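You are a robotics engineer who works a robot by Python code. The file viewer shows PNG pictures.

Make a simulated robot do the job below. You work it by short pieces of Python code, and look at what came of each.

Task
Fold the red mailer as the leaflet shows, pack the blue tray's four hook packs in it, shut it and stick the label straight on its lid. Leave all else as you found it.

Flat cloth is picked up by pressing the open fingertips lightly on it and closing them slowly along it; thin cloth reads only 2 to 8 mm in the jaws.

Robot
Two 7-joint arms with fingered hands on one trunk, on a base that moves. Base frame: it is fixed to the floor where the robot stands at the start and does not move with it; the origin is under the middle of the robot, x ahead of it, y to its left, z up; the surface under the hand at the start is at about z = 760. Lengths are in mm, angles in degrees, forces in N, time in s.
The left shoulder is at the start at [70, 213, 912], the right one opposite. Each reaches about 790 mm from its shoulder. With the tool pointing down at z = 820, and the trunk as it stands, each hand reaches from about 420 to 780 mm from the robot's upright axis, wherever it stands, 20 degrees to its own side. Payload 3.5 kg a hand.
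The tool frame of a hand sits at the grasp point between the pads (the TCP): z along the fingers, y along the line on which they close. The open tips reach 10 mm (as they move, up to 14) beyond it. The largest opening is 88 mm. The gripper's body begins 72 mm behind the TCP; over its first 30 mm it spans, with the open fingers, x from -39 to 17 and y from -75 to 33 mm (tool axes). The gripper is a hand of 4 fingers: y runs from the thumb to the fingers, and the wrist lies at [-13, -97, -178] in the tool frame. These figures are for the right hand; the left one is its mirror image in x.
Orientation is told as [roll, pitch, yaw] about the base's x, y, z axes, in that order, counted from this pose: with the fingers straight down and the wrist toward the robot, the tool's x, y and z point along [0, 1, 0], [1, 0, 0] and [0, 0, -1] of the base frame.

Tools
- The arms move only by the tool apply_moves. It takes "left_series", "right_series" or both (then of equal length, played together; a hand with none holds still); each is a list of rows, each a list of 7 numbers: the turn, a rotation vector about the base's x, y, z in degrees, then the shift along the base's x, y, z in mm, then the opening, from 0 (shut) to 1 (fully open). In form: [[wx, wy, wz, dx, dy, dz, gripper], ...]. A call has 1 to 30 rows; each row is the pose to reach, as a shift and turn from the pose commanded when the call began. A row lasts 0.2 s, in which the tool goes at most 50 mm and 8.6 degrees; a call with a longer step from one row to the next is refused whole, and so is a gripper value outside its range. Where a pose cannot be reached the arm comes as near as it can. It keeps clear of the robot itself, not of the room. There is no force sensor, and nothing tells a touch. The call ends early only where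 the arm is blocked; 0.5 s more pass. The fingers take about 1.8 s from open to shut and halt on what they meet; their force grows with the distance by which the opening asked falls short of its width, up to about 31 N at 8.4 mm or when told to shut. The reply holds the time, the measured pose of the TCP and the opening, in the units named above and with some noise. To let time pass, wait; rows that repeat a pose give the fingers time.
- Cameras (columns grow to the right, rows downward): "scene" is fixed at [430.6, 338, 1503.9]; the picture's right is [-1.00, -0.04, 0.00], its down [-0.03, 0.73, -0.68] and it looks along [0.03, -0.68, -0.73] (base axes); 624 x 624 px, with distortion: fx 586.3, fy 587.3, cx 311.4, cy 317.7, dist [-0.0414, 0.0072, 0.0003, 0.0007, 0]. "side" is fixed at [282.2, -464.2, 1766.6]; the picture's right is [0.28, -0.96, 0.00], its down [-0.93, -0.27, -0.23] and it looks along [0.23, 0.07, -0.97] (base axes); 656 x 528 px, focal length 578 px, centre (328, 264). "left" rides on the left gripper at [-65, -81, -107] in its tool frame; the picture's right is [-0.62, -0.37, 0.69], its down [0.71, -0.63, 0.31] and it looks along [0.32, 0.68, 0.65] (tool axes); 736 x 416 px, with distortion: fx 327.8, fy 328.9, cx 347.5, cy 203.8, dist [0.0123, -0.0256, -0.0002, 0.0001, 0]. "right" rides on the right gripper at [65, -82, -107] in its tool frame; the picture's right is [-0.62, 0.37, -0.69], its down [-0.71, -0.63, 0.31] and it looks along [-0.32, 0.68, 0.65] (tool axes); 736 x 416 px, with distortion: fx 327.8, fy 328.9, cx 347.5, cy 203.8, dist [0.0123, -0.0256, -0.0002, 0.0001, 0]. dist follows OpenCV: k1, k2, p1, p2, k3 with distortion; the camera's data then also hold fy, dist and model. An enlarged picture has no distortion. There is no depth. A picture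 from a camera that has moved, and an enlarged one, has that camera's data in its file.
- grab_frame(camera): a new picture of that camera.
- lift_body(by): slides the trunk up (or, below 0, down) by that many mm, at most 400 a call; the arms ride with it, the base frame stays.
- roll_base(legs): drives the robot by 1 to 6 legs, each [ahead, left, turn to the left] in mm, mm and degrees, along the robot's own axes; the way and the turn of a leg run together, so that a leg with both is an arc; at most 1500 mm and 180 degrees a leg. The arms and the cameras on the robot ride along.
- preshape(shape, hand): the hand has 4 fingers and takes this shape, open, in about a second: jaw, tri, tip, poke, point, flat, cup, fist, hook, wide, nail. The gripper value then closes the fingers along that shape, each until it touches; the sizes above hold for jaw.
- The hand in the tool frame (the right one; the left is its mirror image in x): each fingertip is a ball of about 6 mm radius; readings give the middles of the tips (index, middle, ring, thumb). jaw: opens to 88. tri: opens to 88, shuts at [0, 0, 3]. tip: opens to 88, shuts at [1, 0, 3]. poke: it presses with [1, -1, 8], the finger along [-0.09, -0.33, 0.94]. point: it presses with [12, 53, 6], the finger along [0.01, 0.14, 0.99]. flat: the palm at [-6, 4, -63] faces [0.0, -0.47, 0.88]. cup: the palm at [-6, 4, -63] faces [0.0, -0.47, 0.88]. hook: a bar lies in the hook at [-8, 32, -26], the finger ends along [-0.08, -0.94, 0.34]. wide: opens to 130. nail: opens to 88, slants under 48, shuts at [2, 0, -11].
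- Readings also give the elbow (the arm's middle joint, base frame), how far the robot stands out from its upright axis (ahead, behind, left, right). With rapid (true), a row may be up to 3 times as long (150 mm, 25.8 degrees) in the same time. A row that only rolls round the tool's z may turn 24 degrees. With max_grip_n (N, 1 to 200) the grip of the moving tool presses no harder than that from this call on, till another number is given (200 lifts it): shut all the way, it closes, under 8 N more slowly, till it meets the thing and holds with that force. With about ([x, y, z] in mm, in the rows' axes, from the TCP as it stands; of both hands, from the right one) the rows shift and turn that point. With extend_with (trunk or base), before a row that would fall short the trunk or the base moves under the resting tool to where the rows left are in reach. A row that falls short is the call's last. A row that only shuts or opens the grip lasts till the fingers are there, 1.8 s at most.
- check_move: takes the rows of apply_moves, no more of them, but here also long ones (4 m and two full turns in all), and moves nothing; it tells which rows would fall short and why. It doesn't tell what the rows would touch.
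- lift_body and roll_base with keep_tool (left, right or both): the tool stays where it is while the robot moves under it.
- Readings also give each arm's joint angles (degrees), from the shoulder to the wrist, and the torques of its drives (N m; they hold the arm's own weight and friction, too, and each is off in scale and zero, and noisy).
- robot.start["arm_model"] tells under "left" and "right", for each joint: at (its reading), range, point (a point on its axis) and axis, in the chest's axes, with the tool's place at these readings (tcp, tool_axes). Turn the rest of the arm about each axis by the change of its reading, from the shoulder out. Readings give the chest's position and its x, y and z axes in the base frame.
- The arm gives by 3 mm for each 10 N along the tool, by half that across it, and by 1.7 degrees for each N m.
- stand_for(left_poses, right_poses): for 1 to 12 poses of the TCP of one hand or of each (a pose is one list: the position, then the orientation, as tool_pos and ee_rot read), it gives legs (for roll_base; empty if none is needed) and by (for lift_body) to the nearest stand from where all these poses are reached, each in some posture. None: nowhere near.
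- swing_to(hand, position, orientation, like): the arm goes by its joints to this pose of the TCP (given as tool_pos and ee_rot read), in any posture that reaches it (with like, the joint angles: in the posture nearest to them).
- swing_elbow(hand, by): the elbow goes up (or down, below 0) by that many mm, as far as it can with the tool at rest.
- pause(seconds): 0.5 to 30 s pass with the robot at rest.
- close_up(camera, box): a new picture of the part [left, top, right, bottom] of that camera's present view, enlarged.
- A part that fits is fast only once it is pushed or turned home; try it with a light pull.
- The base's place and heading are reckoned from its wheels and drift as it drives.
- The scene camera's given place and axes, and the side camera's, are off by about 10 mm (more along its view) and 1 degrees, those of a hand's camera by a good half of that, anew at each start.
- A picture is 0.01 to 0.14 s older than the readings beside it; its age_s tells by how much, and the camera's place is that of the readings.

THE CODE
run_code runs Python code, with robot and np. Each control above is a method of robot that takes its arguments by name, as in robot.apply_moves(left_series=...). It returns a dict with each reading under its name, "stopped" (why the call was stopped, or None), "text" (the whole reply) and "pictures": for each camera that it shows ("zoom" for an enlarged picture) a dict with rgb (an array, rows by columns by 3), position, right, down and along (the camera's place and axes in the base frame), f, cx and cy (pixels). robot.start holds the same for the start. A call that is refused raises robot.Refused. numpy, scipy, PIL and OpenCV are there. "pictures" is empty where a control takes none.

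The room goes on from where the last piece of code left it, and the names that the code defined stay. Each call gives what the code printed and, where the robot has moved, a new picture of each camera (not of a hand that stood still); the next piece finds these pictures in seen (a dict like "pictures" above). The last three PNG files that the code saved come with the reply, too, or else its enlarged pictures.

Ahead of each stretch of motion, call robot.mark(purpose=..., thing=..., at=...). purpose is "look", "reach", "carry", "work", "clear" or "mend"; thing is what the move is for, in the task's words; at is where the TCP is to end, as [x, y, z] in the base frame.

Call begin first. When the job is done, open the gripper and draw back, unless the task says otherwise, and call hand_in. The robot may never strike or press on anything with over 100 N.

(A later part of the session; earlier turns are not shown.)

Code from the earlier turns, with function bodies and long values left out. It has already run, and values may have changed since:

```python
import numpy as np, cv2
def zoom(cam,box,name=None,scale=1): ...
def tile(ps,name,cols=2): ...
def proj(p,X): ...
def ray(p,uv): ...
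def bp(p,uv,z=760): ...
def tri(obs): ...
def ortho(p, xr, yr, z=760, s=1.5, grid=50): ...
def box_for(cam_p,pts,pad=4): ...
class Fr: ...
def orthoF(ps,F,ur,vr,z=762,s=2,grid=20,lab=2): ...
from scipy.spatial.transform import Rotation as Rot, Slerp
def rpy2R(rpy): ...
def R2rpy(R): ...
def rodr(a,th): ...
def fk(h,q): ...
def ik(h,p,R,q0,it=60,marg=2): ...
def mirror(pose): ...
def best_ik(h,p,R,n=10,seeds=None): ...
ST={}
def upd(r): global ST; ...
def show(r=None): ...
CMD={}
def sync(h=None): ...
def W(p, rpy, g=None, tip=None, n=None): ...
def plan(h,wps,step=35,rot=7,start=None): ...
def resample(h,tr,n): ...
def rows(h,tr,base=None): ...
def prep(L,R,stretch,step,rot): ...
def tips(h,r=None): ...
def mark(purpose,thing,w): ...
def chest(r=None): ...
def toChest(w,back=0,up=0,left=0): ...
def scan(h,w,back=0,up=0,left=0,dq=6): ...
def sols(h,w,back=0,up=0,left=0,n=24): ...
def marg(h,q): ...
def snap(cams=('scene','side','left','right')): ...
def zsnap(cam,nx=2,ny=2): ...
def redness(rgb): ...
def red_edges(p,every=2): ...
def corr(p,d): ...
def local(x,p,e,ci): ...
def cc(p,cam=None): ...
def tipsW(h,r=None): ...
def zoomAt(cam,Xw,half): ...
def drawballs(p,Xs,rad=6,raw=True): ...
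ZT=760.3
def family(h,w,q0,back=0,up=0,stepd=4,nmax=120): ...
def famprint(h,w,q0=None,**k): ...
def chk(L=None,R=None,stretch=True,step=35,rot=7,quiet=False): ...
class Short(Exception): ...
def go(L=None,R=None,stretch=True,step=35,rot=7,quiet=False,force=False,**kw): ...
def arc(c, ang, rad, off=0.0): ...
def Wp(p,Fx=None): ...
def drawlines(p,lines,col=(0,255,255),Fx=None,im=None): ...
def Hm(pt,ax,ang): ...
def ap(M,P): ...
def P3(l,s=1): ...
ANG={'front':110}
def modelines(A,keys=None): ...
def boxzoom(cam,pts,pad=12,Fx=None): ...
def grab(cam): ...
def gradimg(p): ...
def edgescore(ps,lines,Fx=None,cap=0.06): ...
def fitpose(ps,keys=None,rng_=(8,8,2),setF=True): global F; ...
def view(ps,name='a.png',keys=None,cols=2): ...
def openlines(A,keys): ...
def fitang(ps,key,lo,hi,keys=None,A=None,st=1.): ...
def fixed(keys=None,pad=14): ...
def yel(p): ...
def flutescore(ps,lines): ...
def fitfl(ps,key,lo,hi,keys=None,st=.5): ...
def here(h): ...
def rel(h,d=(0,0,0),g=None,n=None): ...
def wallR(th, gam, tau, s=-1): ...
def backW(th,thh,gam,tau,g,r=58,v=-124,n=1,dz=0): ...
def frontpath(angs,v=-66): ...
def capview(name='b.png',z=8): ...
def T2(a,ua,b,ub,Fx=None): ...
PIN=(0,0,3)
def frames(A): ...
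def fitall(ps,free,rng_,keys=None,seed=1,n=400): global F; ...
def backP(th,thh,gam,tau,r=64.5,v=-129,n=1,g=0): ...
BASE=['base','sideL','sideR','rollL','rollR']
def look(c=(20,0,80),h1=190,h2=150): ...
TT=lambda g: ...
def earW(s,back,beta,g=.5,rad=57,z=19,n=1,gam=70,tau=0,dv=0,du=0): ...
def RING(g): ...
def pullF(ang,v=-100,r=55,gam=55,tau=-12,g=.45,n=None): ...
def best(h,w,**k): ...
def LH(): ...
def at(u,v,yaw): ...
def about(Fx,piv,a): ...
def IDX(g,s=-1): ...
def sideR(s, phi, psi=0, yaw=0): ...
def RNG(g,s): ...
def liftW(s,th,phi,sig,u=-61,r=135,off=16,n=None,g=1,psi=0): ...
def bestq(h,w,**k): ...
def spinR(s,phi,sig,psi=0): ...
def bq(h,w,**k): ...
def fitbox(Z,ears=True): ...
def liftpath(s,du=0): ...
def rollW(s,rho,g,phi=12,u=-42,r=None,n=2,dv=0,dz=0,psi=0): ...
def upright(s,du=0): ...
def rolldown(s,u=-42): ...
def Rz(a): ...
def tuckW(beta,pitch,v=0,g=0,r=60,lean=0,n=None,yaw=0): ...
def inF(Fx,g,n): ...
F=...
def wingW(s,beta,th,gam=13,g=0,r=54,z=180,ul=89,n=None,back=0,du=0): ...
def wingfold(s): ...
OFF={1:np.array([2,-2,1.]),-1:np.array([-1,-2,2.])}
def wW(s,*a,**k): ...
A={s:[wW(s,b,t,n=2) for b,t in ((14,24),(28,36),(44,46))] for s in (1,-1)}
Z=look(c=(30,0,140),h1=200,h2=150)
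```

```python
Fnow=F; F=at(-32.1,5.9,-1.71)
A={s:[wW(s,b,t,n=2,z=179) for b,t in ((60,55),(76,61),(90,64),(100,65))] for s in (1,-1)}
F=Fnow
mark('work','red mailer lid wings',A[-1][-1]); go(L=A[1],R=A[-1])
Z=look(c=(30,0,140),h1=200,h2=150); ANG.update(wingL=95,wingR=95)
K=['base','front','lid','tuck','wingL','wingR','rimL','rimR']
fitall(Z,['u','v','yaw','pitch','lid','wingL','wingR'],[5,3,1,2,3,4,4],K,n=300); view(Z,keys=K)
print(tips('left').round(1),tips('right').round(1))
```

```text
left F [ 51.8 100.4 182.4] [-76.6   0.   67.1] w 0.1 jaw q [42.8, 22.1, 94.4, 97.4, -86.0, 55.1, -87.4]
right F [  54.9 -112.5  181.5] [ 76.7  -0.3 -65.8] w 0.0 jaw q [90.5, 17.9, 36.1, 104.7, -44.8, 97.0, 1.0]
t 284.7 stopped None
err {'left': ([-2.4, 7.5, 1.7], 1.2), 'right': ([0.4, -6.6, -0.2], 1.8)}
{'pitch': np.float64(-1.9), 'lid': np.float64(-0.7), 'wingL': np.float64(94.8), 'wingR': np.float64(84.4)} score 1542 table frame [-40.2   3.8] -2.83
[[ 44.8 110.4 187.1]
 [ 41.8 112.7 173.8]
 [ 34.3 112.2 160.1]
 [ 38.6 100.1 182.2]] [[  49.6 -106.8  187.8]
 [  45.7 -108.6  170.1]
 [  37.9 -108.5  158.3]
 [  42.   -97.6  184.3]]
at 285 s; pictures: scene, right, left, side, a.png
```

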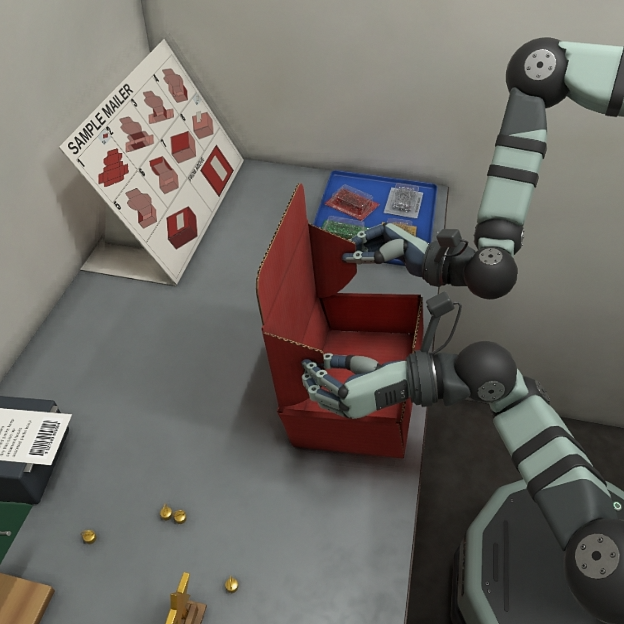

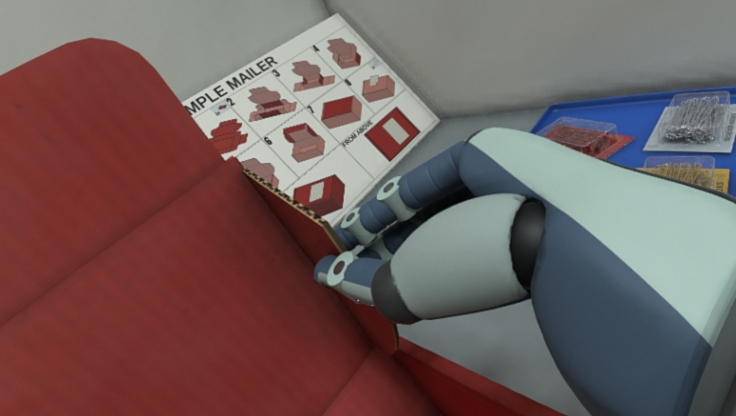

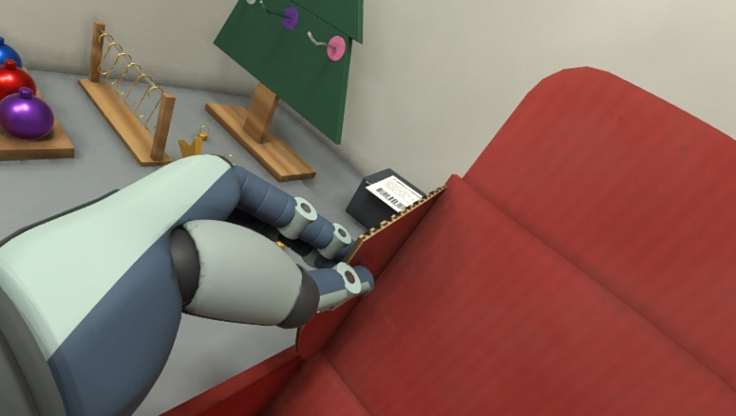

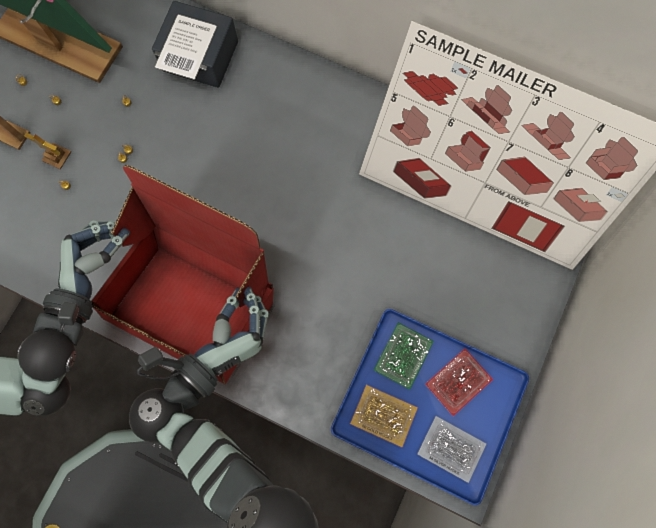

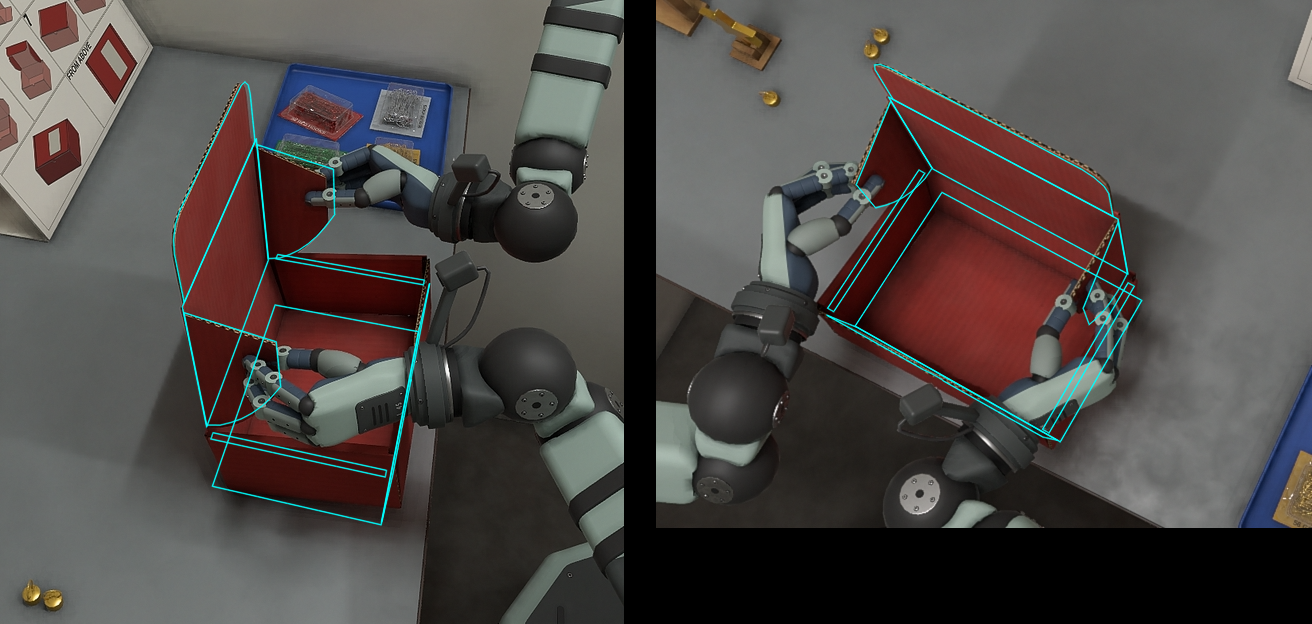

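```python
for nm,a,b in (('tuck crease L',(183,311),(235,98)),('tuck crease R',(257,144),(462,216)),('front top R',(430,258),(396,446)),('front top L',(406,448),(163,302)),('back top L',(207,433),(268,166))):
    print(nm,T2(Z[0],a,Z[1],b))
Fk=F; Ak=dict(ANG)
for p0 in (-7,-12):
    F=Fk; ANG.update(Ak); ANG.update(pitch=p0,dz=-80*np.sin(np.radians(p0)),lid=-p0-3,wingR=92)
    fitall(Z,['u','v','yaw','pitch','dz','lid'],[12,3,1,3,4,3],K,n=400)
fitall(Z,['wingL','wingR'],[5,5],['wingL','wingR'],n=100); view(Z,keys=K)
```

```text
tuck crease L (array([101.7, 107.2, 224.3]), array([0.8, 0.8]))
tuck crease R (array([ 102.1, -105.9,  224.8]), array([2.3, 2.3]))
front top R (array([ -78.4, -130.5,  101.3]), array([3.1, 3.1]))
front top L (array([-78.3, 111.6, 118.7]), array([7.2, 7.2]))
back top L (array([ 83.9, 114.9,  77.7]), array([0.6, 0.6]))
{'pitch': np.float64(-14.2), 'dz': np.float64(17.5), 'lid': np.float64(10.3)} score 1933 table frame [-55.1   3.6] -1.55
{'pitch': np.float64(-13.4), 'dz': np.float64(16.7), 'lid': np.float64(11.4)} score 1937 table frame [-51.8   4. ] -1.53
{'wingL': np.float64(94.7), 'wingR': np.float64(94.0)} score 427 table frame [-51.8   4. ] -1.53
at 285 s; pictures: a.png
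```

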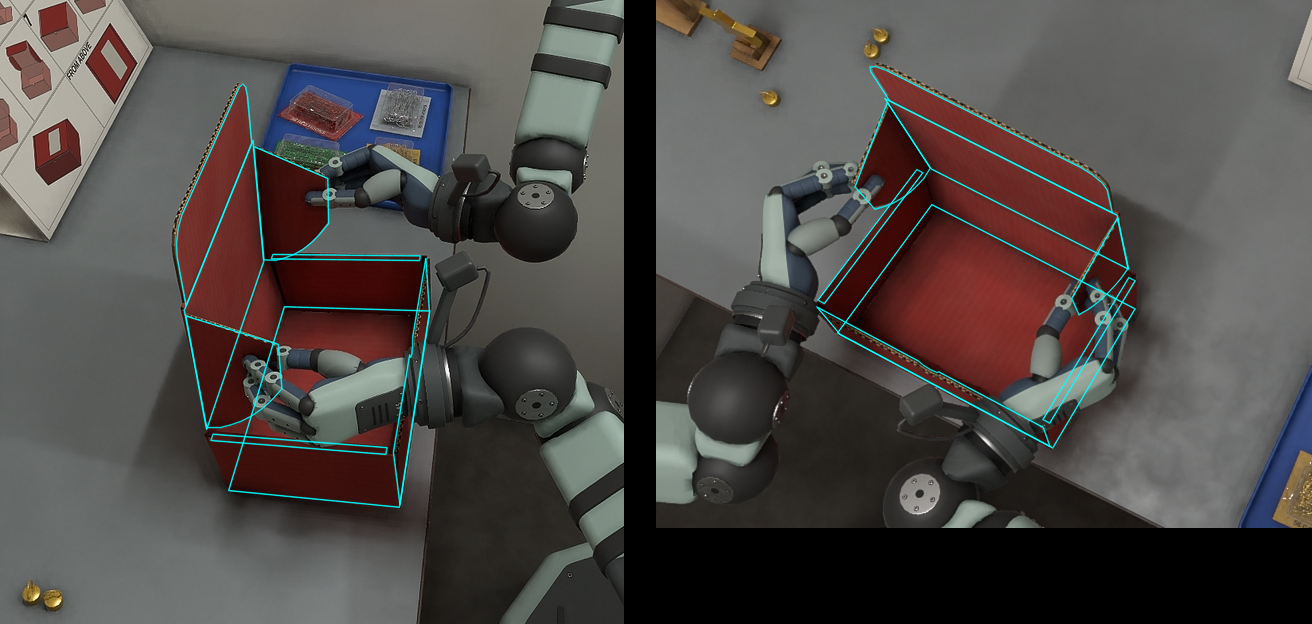

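```python
A={h:[rel(h,(-8,0,4),n=2),rel(h,(-17,0,5),n=2)] for h in ('left','right')}
mark('work','red mailer lid wings',A['right'][-1]); go(L=A['left'],R=A['right'],quiet=True)
Z=look(c=(30,0,140),h1=200,h2=150); ANG.update(pitch=-2,dz=2,lid=0)
fitall(Z,['u','v','yaw','pitch','dz','lid'],[8,3,1,3,3,4],K,n=300); view(Z,keys=K)
```

```text
{'pitch': np.float64(-3.7), 'dz': np.float64(3.9), 'lid': np.float64(2.9)} score 1922 table frame [-54.9   6. ] -2.04
at 286 s; pictures: scene, right, left, side, a.png
```

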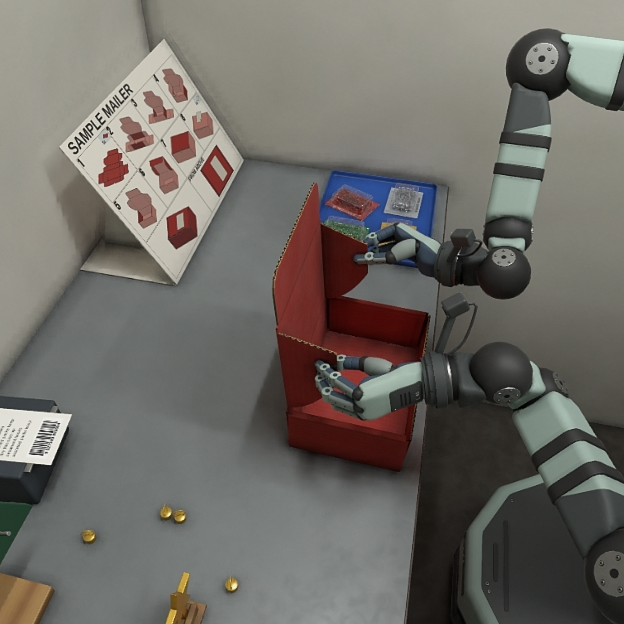

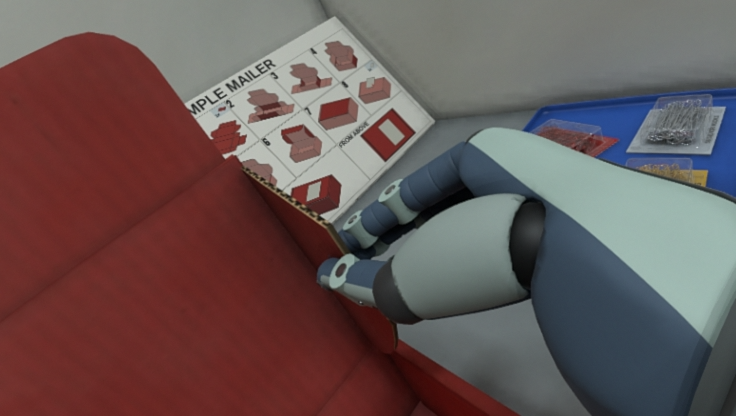

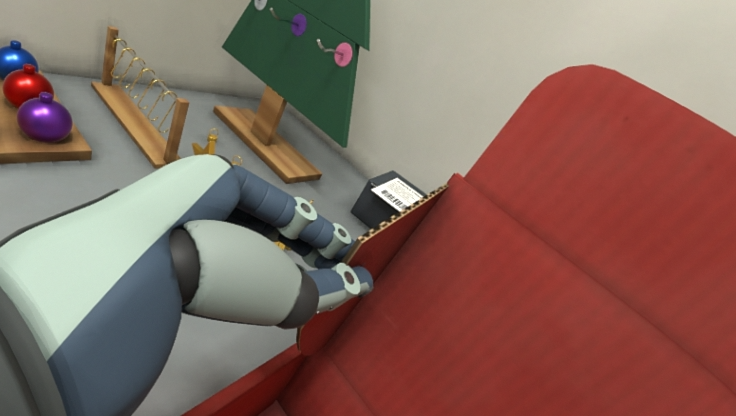

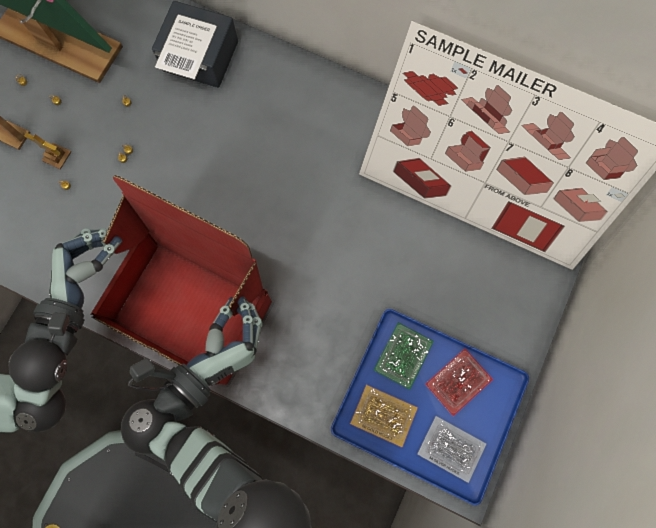

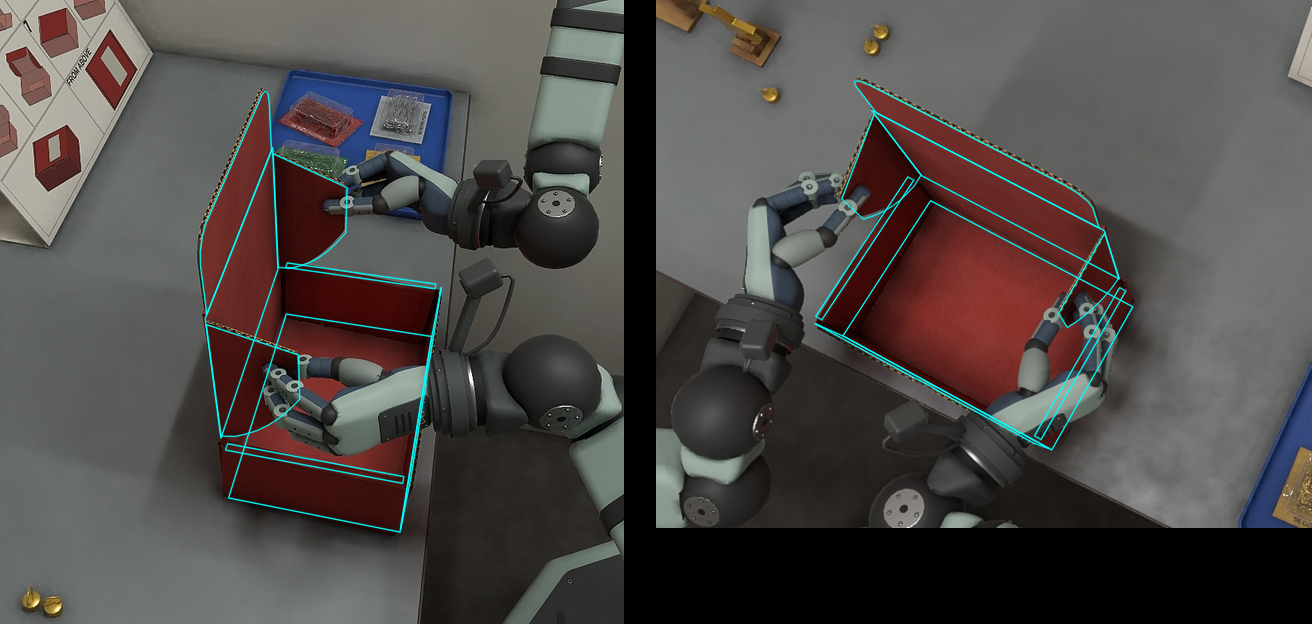

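```python
def tuckW(beta,pitch,v=45,g=0,r=59,lean=-3,n=None,back=0,roll=0):
    l=np.radians(lean); b=np.radians(beta+lean); c=np.array([85-154*np.sin(l),79+154*np.cos(l)])
    R=rpy2R((roll,pitch,0))
    return W(np.array((c[0]-r*np.sin(b),v,c[1]+r*np.cos(b)))-back*R[:,2],R,g,tip=PIN,n=n)
for v in (20,45,75):
    print(v,[bq('left',tuckW(b,p,v=v)) for b,p in ((0,-15),(50,-45),(80,-55),(102,-60),(102,-70))],[bq('right',tuckW(b,p,v=-v)) for b,p in ((0,-15),(50,-45),(80,-55),(102,-60),(102,-70))])
print('front pinch',[bq('right',W((-82,-70,58),wallR(90,gm,0))) for gm in (40,55,70)])
A={h:[rel(h,(-4,0,0),n=1),rel(h,(-4,s*10,0),g=.5,n=4),rel(h,(-45,s*32,8),g=.5,n=3)] for h,s in (('left',1),('right',-1))}
mark('clear','red mailer lid wings',A['right'][-1]); go(L=A['left'],R=A['right'],max_grip_n=200)
Z=look(c=(30,0,140),h1=200,h2=150); ANG.update(pitch=0,dz=0,lid=1,wingL=66,wingR=66)
fitall(Z,['u','v','yaw','lid'],[8,5,2,4],K[:4]+K[6:],n=250); fitall(Z,['wingL','wingR'],[8,8],['wingL','wingR'],n=100); view(Z,keys=K)
```

```text
20 [' 27', ' 30', ' 19', ' 14', '  4'] [' 18', '  3', ' 15', ' 10', '  -']
45 [' 31', ' 27', ' 20', ' 14', '  4'] [' 22', '  5', ' 16', '  8', '  -']
75 [' 35', ' 26', ' 21', ' 14', '  3'] [' 27', '  8', ' 17', '  6', '  2']
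front pinch [' 33', ' 27', ' 24']
left F [ -7.5 131.2 195.6] [-76.9   0.2  65.4] w 43.1 jaw q [15.1, 20.6, 122.8, 118.6, -76.8, 38.8, -109.7]
right F [  -6.2 -130.9  194.5] [ 77.    0.1 -64.5] w 43.3 jaw q [102.5, 10.7, 18.8, 121.5, -44.3, 105.7, 19.7]
t 288.3 stopped None
err {'left': ([-2.9, 1.1, 1.9], 0.2), 'right': ([0.3, 1.7, -0.2], 0.2)}
{'lid': np.float64(-0.3)} score 1492 table frame [-59.9   3.6] -1.34
{'wingL': np.float64(64.5), 'wingR': np.float64(65.0)} score 447 table frame [-59.9   3.6] -1.34
at 288 s; pictures: scene, right, left, side, a.png
```

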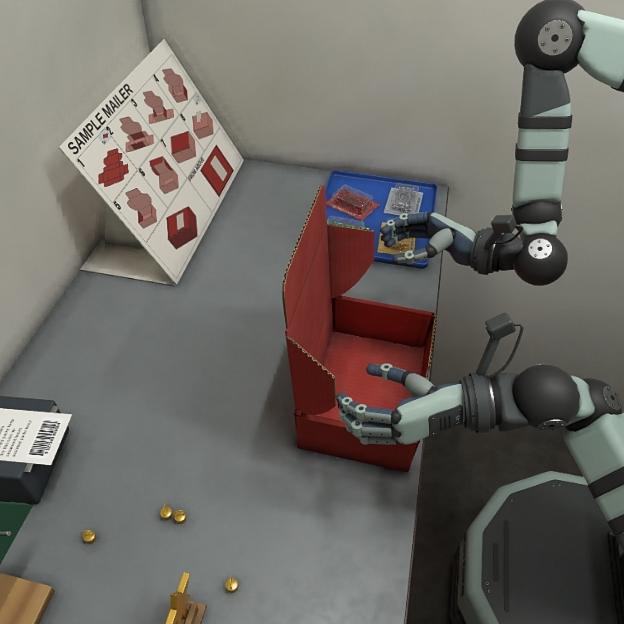

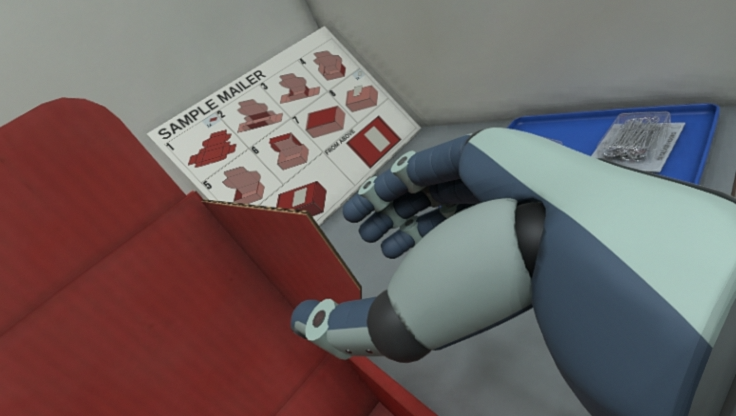

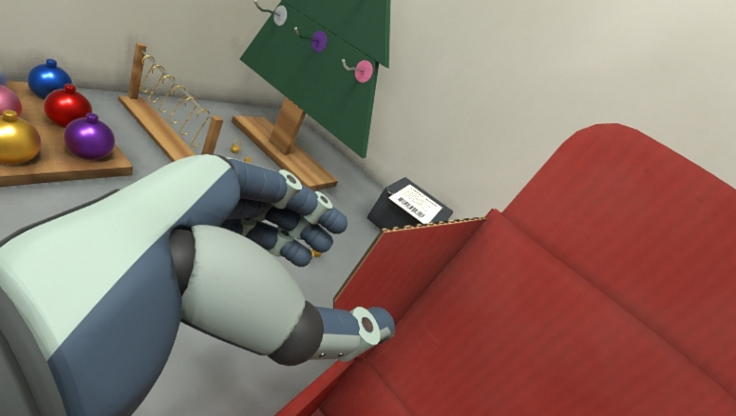

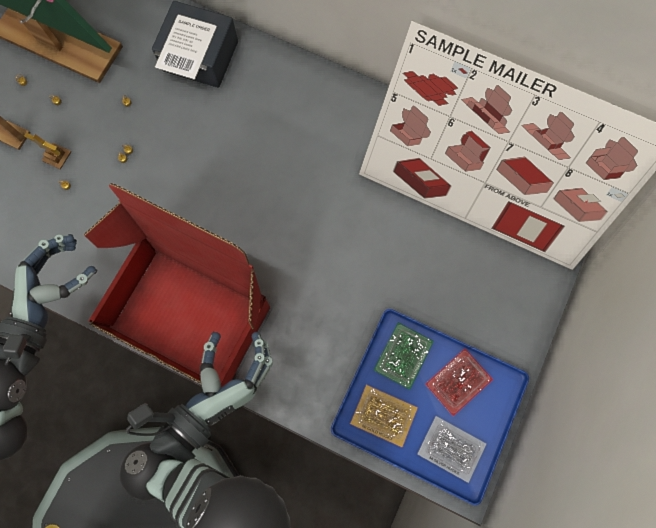

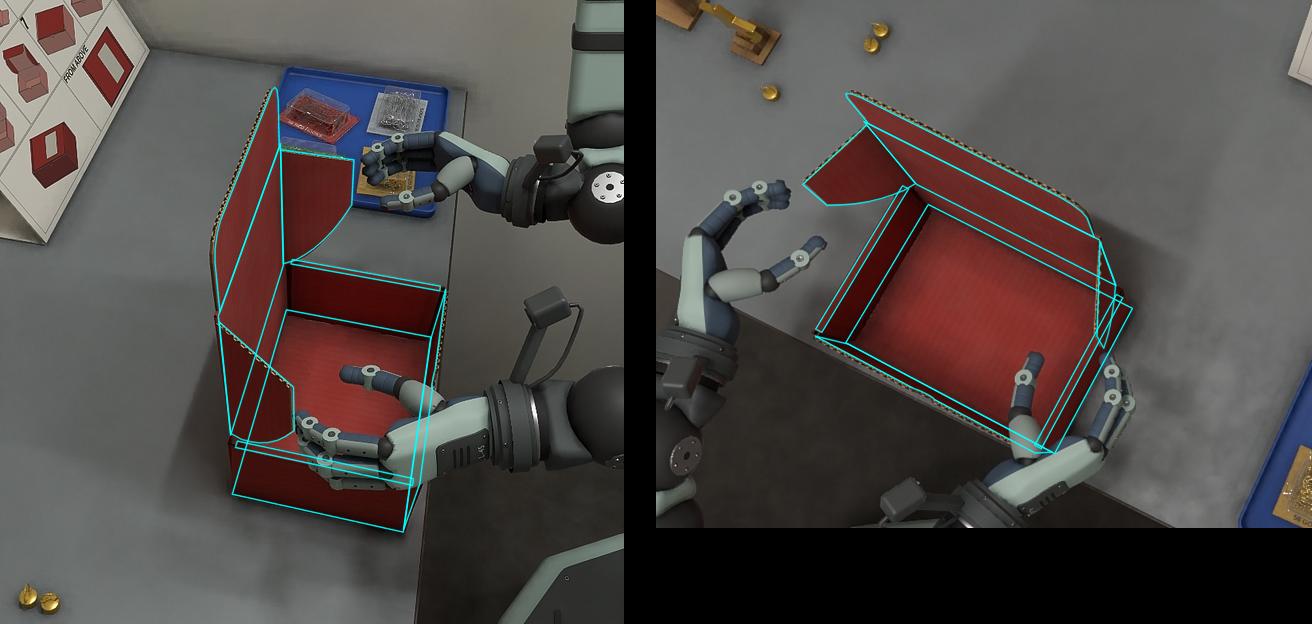

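```python
Lw=[W((10,115,280),Rz(30)@wallR(90,42,0,1),.5,n=7),W((62,72,335),(-10,-12,5),.45,n=7),tuckW(0,-15,v=60,g=.45,lean=-3.3,back=36,n=2),tuckW(0,-15,v=60,g=.35,lean=-3.3,n=3)]
Rh=wallR(90,48,0)
Rw=[W((-55,-125,150),Rz(-30)@wallR(90,32,0),.5,n=7),W((-82,-102,100),Rh,.45,n=7),W((-82,-78,62),Rh,.35,n=5)]
T,n=prep(Lw,Rw,False,35,7)
for h in T:
    print(h,max(np.degrees(Rot.from_matrix(b[1]@a[1].T).magnitude()) for a,b in zip(T[h][:-1],T[h][1:])),max(np.linalg.norm(b[0]-a[0]) for a,b in zip(T[h][:-1],T[h][1:])))
TF=[tuckW(b,p,v=60,lean=l,n=2) for b,p,l in ((14,-26,-2),(30,-38,-2),(48,-48,-2),(66,-55,-3),(84,-60,-4),(102,-63,-5))]
ok=chk(L=Lw,R=Rw,stretch=False); ok2=chk(L=Lw+TF,R=Rw,stretch=False)
for p,R,g in T['left']:
    tp=F.l(np.array([IDX(g,1),RNG(g,1),TT(g)])@R.T+p)-[0,0,ZT]; print(tp.round(0).tolist())
```

```text
left 6.411653538683347 14.227898857481525
right 5.715165463999637 9.801618049466024
19 rows: left hand would fall short: row 5 (row 5: joint 3 at its end (1 is at the shoulder); short by 10.0 mm and 5.0 degrees; another posture of the arm reaches the last pose; with extend_with the robot looks for a place from which the rows are in reach)
right hand would fall short: row 6, 7, 8, 9, 10, 11, 12, 13, 14, 15, 16, 17, 18, 19 (row 6: the arm would meet the robot's body; short by 9.0 mm and 5.0 degrees; another posture of the arm reaches the last pose; with extend_with the robot looks for a place from which the rows are in reach)
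31 rows: left hand would fall short: row 5 (row 5: joint 3 at its end (1 is at the shoulder); short by 10.0 mm and 5.0 degrees; another posture of the arm reaches the last pose; with extend_with the robot looks for a place from which the rows are in reach)
right hand would fall short: row 6, 7, 8, 9, 10, 11, 12, 13, 14, 15, 16, 17, 18, 19, 20, 21, 22, 23, 24, 25, 26, 27, 28, 29, 30 (row 6: the arm would meet the robot's body; short by 9.0 mm and 5.0 degrees; another posture of the arm reaches the last pose; with extend_with the robot looks for a place from which the rows are in reach)
[[21.0, 152.0, 210.0], [12.0, 158.0, 185.0], [-10.0, 105.0, 205.0]]
[[24.0, 148.0, 223.0], [14.0, 156.0, 198.0], [-11.0, 103.0, 217.0]]
[[27.0, 143.0, 235.0], [16.0, 153.0, 211.0], [-12.0, 102.0, 229.0]]
[[30.0, 139.0, 247.0], [19.0, 151.0, 224.0], [-12.0, 101.0, 241.0]]
[[32.0, 134.0, 259.0], [21.0, 148.0, 237.0], [-13.0, 101.0, 253.0]]
[[35.0, 129.0, 270.0], [24.0, 145.0, 250.0], [-14.0, 100.0, 266.0]]
[[37.0, 124.0, 282.0], [27.0, 142.0, 263.0], [-14.0, 99.0, 279.0]]
[[45.0, 116.0, 290.0], [35.0, 137.0, 273.0], [-7.0, 95.0, 285.0]]
[[52.0, 108.0, 299.0], [44.0, 131.0, 284.0], [0.0, 90.0, 292.0]]
[[59.0, 100.0, 307.0], [52.0, 125.0, 295.0], [7.0, 86.0, 298.0]]
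[[67.0, 92.0, 315.0], [61.0, 118.0, 305.0], [14.0, 82.0, 305.0]]
[[74.0, 85.0, 323.0], [69.0, 111.0, 316.0], [22.0, 78.0, 313.0]]
[[81.0, 77.0, 331.0], [78.0, 104.0, 326.0], [29.0, 74.0, 320.0]]
[[88.0, 69.0, 338.0], [86.0, 97.0, 336.0], [37.0, 69.0, 328.0]]
[[100.0, 62.0, 336.0], [99.0, 90.0, 336.0], [50.0, 65.0, 324.0]]
[[113.0, 55.0, 333.0], [112.0, 83.0, 336.0], [62.0, 60.0, 321.0]]
[[115.0, 55.0, 321.0], [114.0, 83.0, 324.0], [67.0, 60.0, 309.0]]
[[116.0, 55.0, 309.0], [115.0, 83.0, 312.0], [71.0, 60.0, 298.0]]
[[118.0, 55.0, 297.0], [117.0, 83.0, 300.0], [76.0, 60.0, 287.0]]
at 288 s; pictures: scene, side
```

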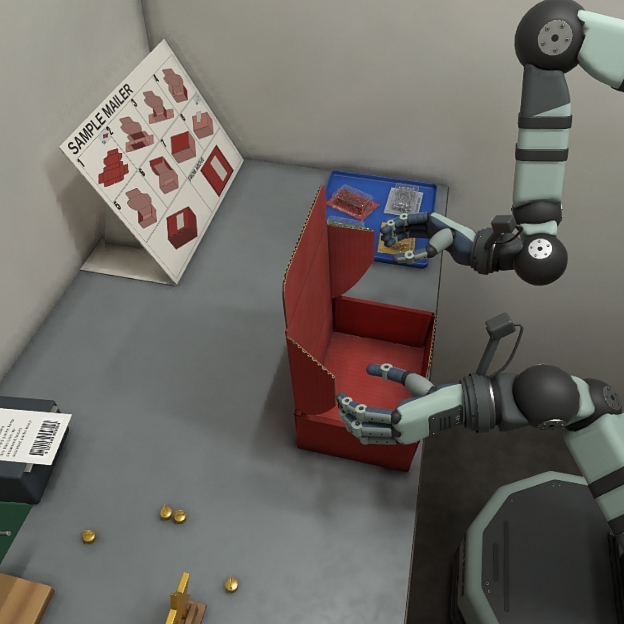

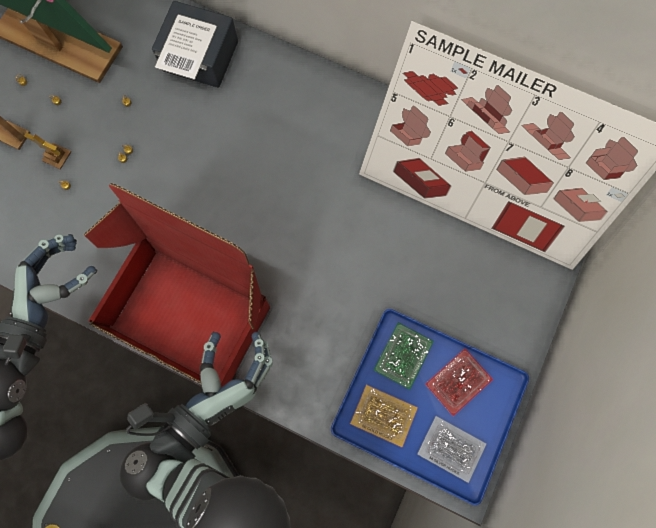

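```python
Lw=[W((0,150,250),Rz(22)@wallR(90,22,0,1),.5,n=6),W((62,78,338),(-18,-10,5),.45,n=8),tuckW(0,-15,v=60,g=.45,lean=-3.3,back=36,n=3),tuckW(0,-15,v=60,g=.35,lean=-3.3,n=3)]
Rw=[W((-30,-165,170),Rz(-15)@wallR(90,22,0),.5,n=7),W((-82,-108,106),Rh,.45,n=7),W((-82,-78,62),Rh,.35,n=5)]
T,n=prep(Lw,Rw,False,35,7)
for h in T:
    print(h,max(np.degrees(Rot.from_matrix(b[1]@a[1].T).magnitude()) for a,b in zip(T[h][:-1],T[h][1:])),max(np.linalg.norm(b[0]-a[0]) for a,b in zip(T[h][:-1],T[h][1:])))
ok=chk(L=Lw,R=Rw,stretch=False); ok2=chk(L=Lw+TF,R=Rw,stretch=False)
```

```text
left 7.254359514328712 16.188344572562084
right 7.302320247922474 14.320671515437454
20 rows: right hand would fall short: row 4, 5, 6, 7, 8, 9, 10, 11, 12, 13, 14, 15, 16, 17, 18, 19, 20 (row 4: the arm would meet the robot's body; short by 8.0 mm and 7.0 degrees; another posture of the arm reaches the last pose; with extend_with the robot looks for a place from which the rows are in reach)
32 rows: right hand would fall short: row 4, 5, 6, 7, 8, 9, 10, 11, 12, 13, 14, 15, 16, 17, 18, 19, 20, 21, 22, 23, 24, 25, 26, 27, 28, 29, 30 (row 4: the arm would meet the robot's body; short by 8.0 mm and 7.0 degrees; another posture of the arm reaches the last pose; with extend_with the robot looks for a place from which the rows are in reach)
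at 288 s; pictures: scene, side
```

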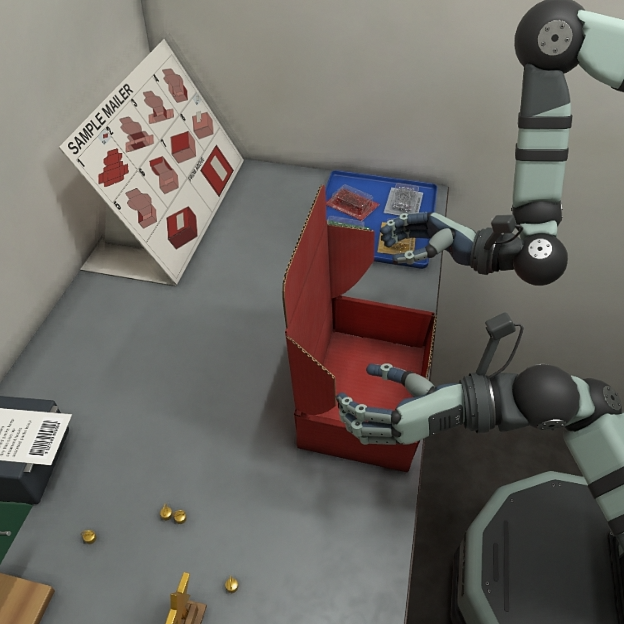

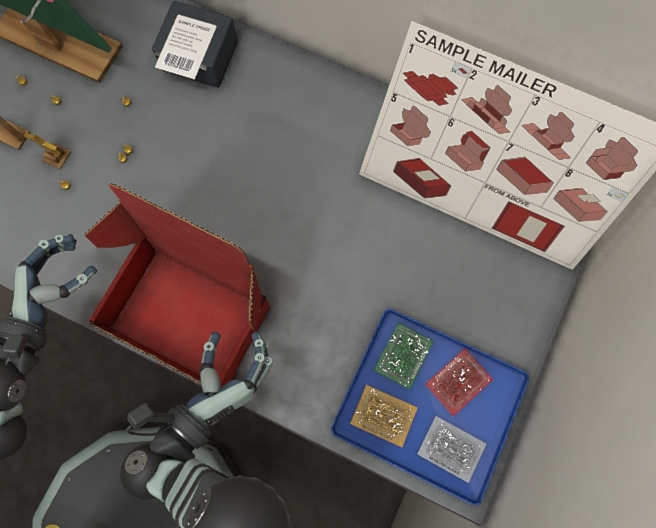

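```python
tail=[W((-82,-108,106),Rh,.45,n=7),W((-82,-78,62),Rh,.35,n=5)]
for p,th,gm in [((-10,-165,190),-15,13),((-10,-190,190),-25,13),((-20,-130,190),-45,40),((-10,-140,180),-55,55),((10,-200,200),-20,20),((-20,-220,190),-30,25)]:
    print(p,th,gm); chk(R=[W(p,Rz(th)@wallR(90,gm,0),.5,n=7)]+tail,stretch=False)
famprint('right',dict(p=CMD['right'][0],R=CMD['right'][1]))
```

```text
(-10, -165, 190) -15 13
19 rows: right hand would fall short: row 4, 5, 6, 7, 8, 9, 10, 11, 12, 13, 14, 15, 16, 17, 18, 19 (row 4: the arm would meet the robot's body; short by 6.0 mm and 7.0 degrees; another posture of the arm reaches the last pose; with extend_with the robot looks for a place from which the rows are in reach)
(-10, -190, 190) -25 13
19 rows: right hand would fall short: row 4, 5, 6, 7, 8, 9, 10, 11, 12, 13, 14, 15, 16, 17, 18, 19 (row 4: the arm would meet the robot's body; short by 4.0 mm and 3.0 degrees; another posture of the arm reaches the last pose; with extend_with the robot looks for a place from which the rows are in reach)
(-20, -130, 190) -45 40
19 rows: every row is in reach
(-10, -140, 180) -55 55
19 rows: right hand would fall short: row 10, 11, 12, 13, 14, 15, 16, 17, 18, 19 (row 10: joint 3, 7 at its end (1 is at the shoulder); short by 4.0 mm and 2.0 degrees; another posture of the arm reaches the last pose; with extend_with the robot looks for a place from which the rows are in reach)
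(10, -200, 200) -20 20
19 rows: right hand would fall short: row 4, 5, 6, 7, 8, 9, 10, 11, 12, 13, 14, 15, 16, 17, 18, 19 (row 4: the arm would meet the robot's body; short by 9.0 mm and 5.0 degrees; another posture of the arm reaches the last pose; with extend_with the robot looks for a place from which the rows are in reach)
(-20, -220, 190) -30 25
19 rows: right hand would fall short: row 4, 5, 6, 7, 8, 9, 10, 11, 12, 13, 14, 15, 16, 17, 18, 19 (row 4: the arm would meet the robot's body; short by 3.0 mm and 1.0 degrees; another posture of the arm reaches the last pose; with extend_with the robot looks for a place from which the rows are in reach)
   10 [102.  15.  23. 122. -35. 104.  24.] elbow [ 355. -279.   33.] j5 [ 326. -178. -165.]
   11 [100.  19.  28. 122. -25. 104.  27.] elbow [ 351. -296.   26.] j5 [ 327. -176. -161.]
   12 [ 96.  26.  38. 123.  -7. 103.  35.] elbow [ 342. -325.    8.] j5 [ 329. -171. -154.]
   11 [ 90.  31.  50. 123.  11. 103.  42.] elbow [ 332. -346.  -16.] j5 [ 331. -165. -148.]
   10 [ 78.  36.  68. 122.  37. 104.  52.] elbow [ 316. -363.  -60.] j5 [ 337. -156. -141.]
   8 [ 69.  37.  82. 121.  54. 106.  58.] elbow [ 304. -365.  -93.] j5 [ 341. -150. -139.]
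   7 [ 64.  36.  89. 120.  62. 107.  61.] elbow [ 297. -364. -110.] j5 [ 343. -147. -138.]
   4 [ 54.  35. 102. 118.  77. 110.  65.] elbow [ 282. -356. -145.] j5 [ 348. -143. -138.]
   3 [103.  -7.  -0. 118. -80. 111.   8.] elbow [ 359. -174.   38.] j5 [ 330. -185. -184.]
   6 [103.  -2.   5. 119. -71. 109.  11.] elbow [ 361. -198.   40.] j5 [ 328. -184. -180.]
   7 [103.   3.   9. 120. -62. 107.  14.] elbow [ 361. -221.   41.] j5 [ 327. -183. -176.]
at 288 s; pictures: scene, side
```

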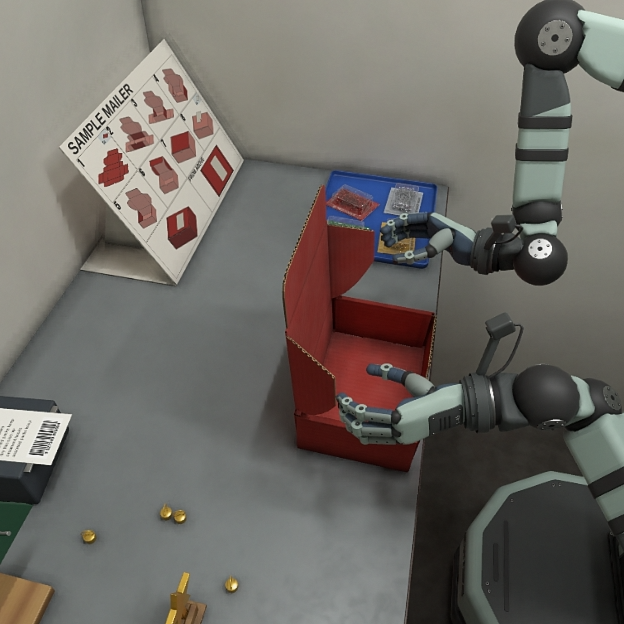

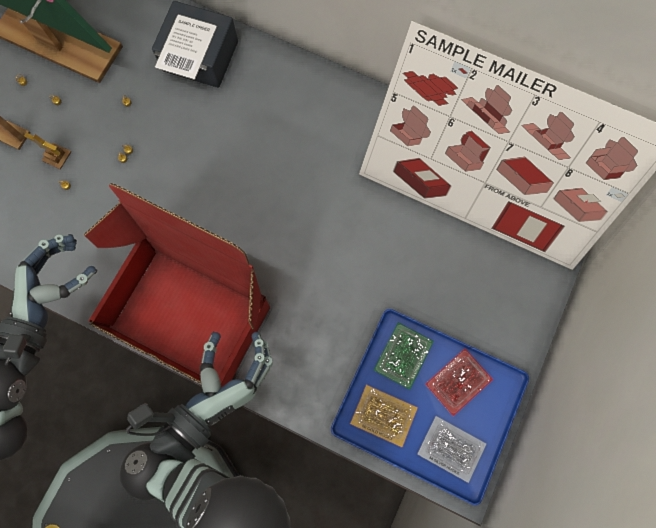

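```python
Rh=wallR(90,65,0)
Rw=[W((-20,-130,190),Rz(-45)@wallR(90,40,0),.5,n=7),W((-81,-68,112),Rh,.45,n=9),W((-81,-62,63),Rh,.35,n=4)]
ok=chk(L=Lw,R=Rw,stretch=False); ok2=chk(L=Lw+TF,R=Rw,stretch=False)
T,n=prep(Lw,Rw,False,35,7)
for p,R,g in T['right'][6:]:
    tp=F.l(np.array([IDX(g,-1),RNG(g,-1),TT(g)])@R.T+p)-[0,0,ZT]; print(tp.round(0).tolist())
if ok and ok2:
    mark('reach','red mailer tuck flap',Lw[-1]); go(L=Lw,R=Rw,stretch=False)
    print(tips('left').round(1),tips('right').round(1))
    Z=look(c=(30,0,170),h1=220,h2=150); fitall(Z,['u','v','yaw','lid'],[4,4,2,3],K,n=150); view(Z,keys=K)
```

```text
20 rows: every row is in reach
32 rows: every row is in reach
[[4.0, -146.0, 192.0], [-11.0, -160.0, 172.0], [-39.0, -109.0, 189.0]]
[[-2.0, -137.0, 183.0], [-15.0, -153.0, 165.0], [-47.0, -104.0, 179.0]]
[[-8.0, -127.0, 175.0], [-20.0, -146.0, 157.0], [-56.0, -99.0, 170.0]]
[[-14.0, -118.0, 166.0], [-25.0, -138.0, 150.0], [-64.0, -94.0, 161.0]]
[[-20.0, -109.0, 157.0], [-30.0, -130.0, 142.0], [-71.0, -90.0, 153.0]]
[[-27.0, -99.0, 148.0], [-35.0, -122.0, 134.0], [-79.0, -85.0, 144.0]]
[[-34.0, -90.0, 139.0], [-40.0, -114.0, 126.0], [-86.0, -81.0, 135.0]]
[[-41.0, -81.0, 130.0], [-45.0, -106.0, 118.0], [-94.0, -76.0, 127.0]]
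[[-48.0, -71.0, 121.0], [-50.0, -97.0, 110.0], [-101.0, -72.0, 118.0]]
[[-55.0, -62.0, 111.0], [-55.0, -89.0, 102.0], [-107.0, -67.0, 110.0]]
[[-56.0, -61.0, 99.0], [-56.0, -87.0, 90.0], [-106.0, -66.0, 98.0]]
[[-57.0, -59.0, 87.0], [-57.0, -86.0, 78.0], [-105.0, -64.0, 86.0]]
[[-58.0, -58.0, 75.0], [-58.0, -84.0, 66.0], [-104.0, -63.0, 73.0]]
[[-60.0, -56.0, 62.0], [-60.0, -83.0, 53.0], [-103.0, -61.0, 61.0]]
left F [ 94.1  60.9 295.3] [ -0.1 -15.1   0.2] w 29.1 jaw q [108.2, 19.6, 82.3, 90.0, 68.6, 31.5, -24.2]
right F [-83.  -59.5  60.5] [25.   0.2 -0.1] w 31.0 jaw q [64.6, 46.6, 83.4, 119.7, 26.3, 48.6, -41.9]
t 295.4 stopped None
err {'left': ([-2.4, 0.9, 0.8], 0.2), 'right': ([-2.0, 2.5, -2.5], 0.2)}
[[114.9  56.  297.7]
 [115.4  70.5 298.3]
 [115.8  84.4 300.6]
 [ 74.6  60.5 286.9]] [[ -62.1  -53.4   59.3]
 [ -61.7  -66.9   54.3]
 [ -61.1  -80.6   50.1]
 [-104.5  -58.5   58.4]]
{'lid': np.float64(-0.3)} score 1832 table frame [-59.8   3.5] -1.38
at 295 s; pictures: scene, right, left, side, a.png
```

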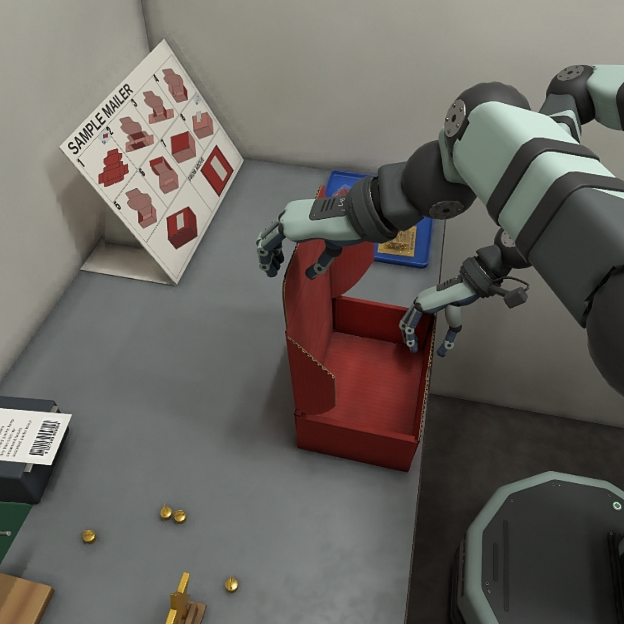

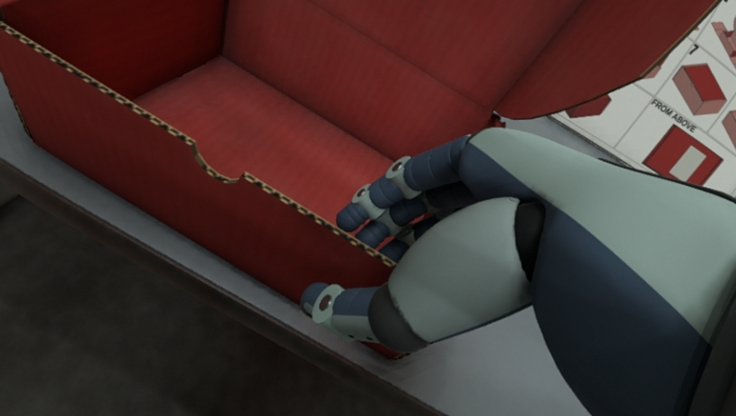

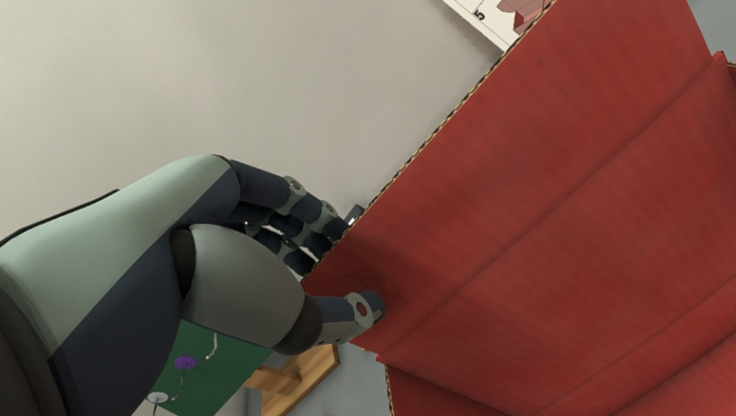

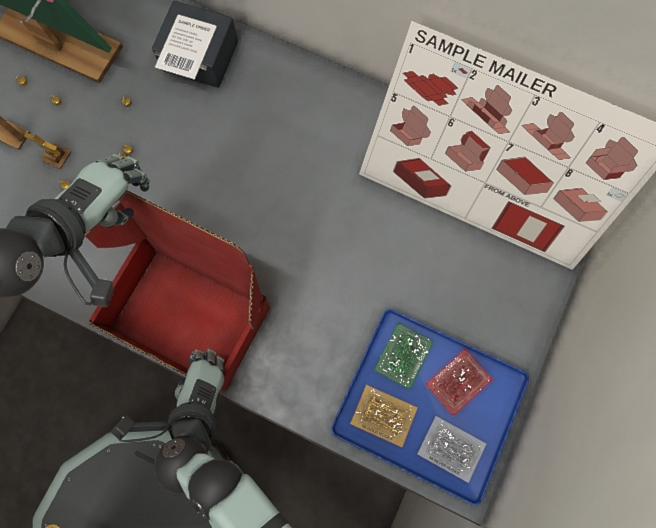

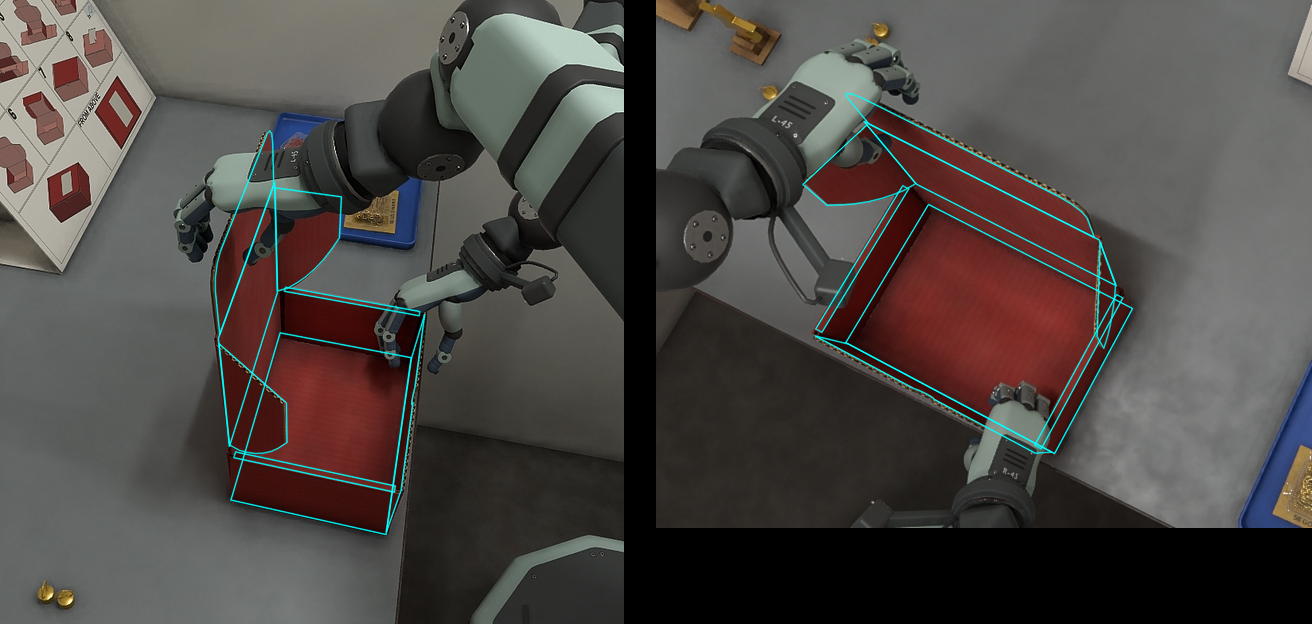

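```python
def TW(b,p,l,n=2,**k):
    w=tuckW(b,p,v=60,lean=l,n=n,r=56,**k); w['p']=w['p']+F.R@np.array([2,0,0.]); return w
TF=[TW(b,p,l) for b,p,l in ((14,-27,-2),(30,-39,-2),(48,-48,-2),(66,-55,-3),(84,-60,-4),(102,-63,-5))]
mark('work','red mailer tuck flap',TF[-1])
go(L=[TW(1,-16,-3,n=4),TW(2,-18,-2.5,n=1)],R=[rel('right',g=0,n=4),rel('right',g=0,n=1)],max_grip_n=22,quiet=True)
print(ST['left_width'],ST['right_width'])
go(L=TF[:3])
Z=look(c=(30,0,170),h1=220,h2=150); ANG.update(tuck=46); fitall(Z,['u','v','yaw','lid','tuck'],[4,4,2,5,8],K,n=250); view(Z,keys=K)
```

```text
0.0 0.0
left F [ 48.6  61.1 282.5] [ -0.2 -48.8   0.1] w 0.0 jaw q [92.0, 23.0, 82.2, 114.0, 76.4, 87.0, -6.3]
right F [-82.3 -58.3  61.2] [25.   0.   0.1] w 0.0 jaw q [64.2, 46.4, 83.0, 119.0, 24.9, 48.2, -43.2]
t 299.4 stopped None
err {'left': ([-1.2, 1.1, 8.7], 0.8)}
{'lid': np.float64(4.6), 'tuck': np.float64(30.2)} score 1851 table frame [-59.5   4.8] -1.18
at 299 s; pictures: scene, right, left, side, a.png
```

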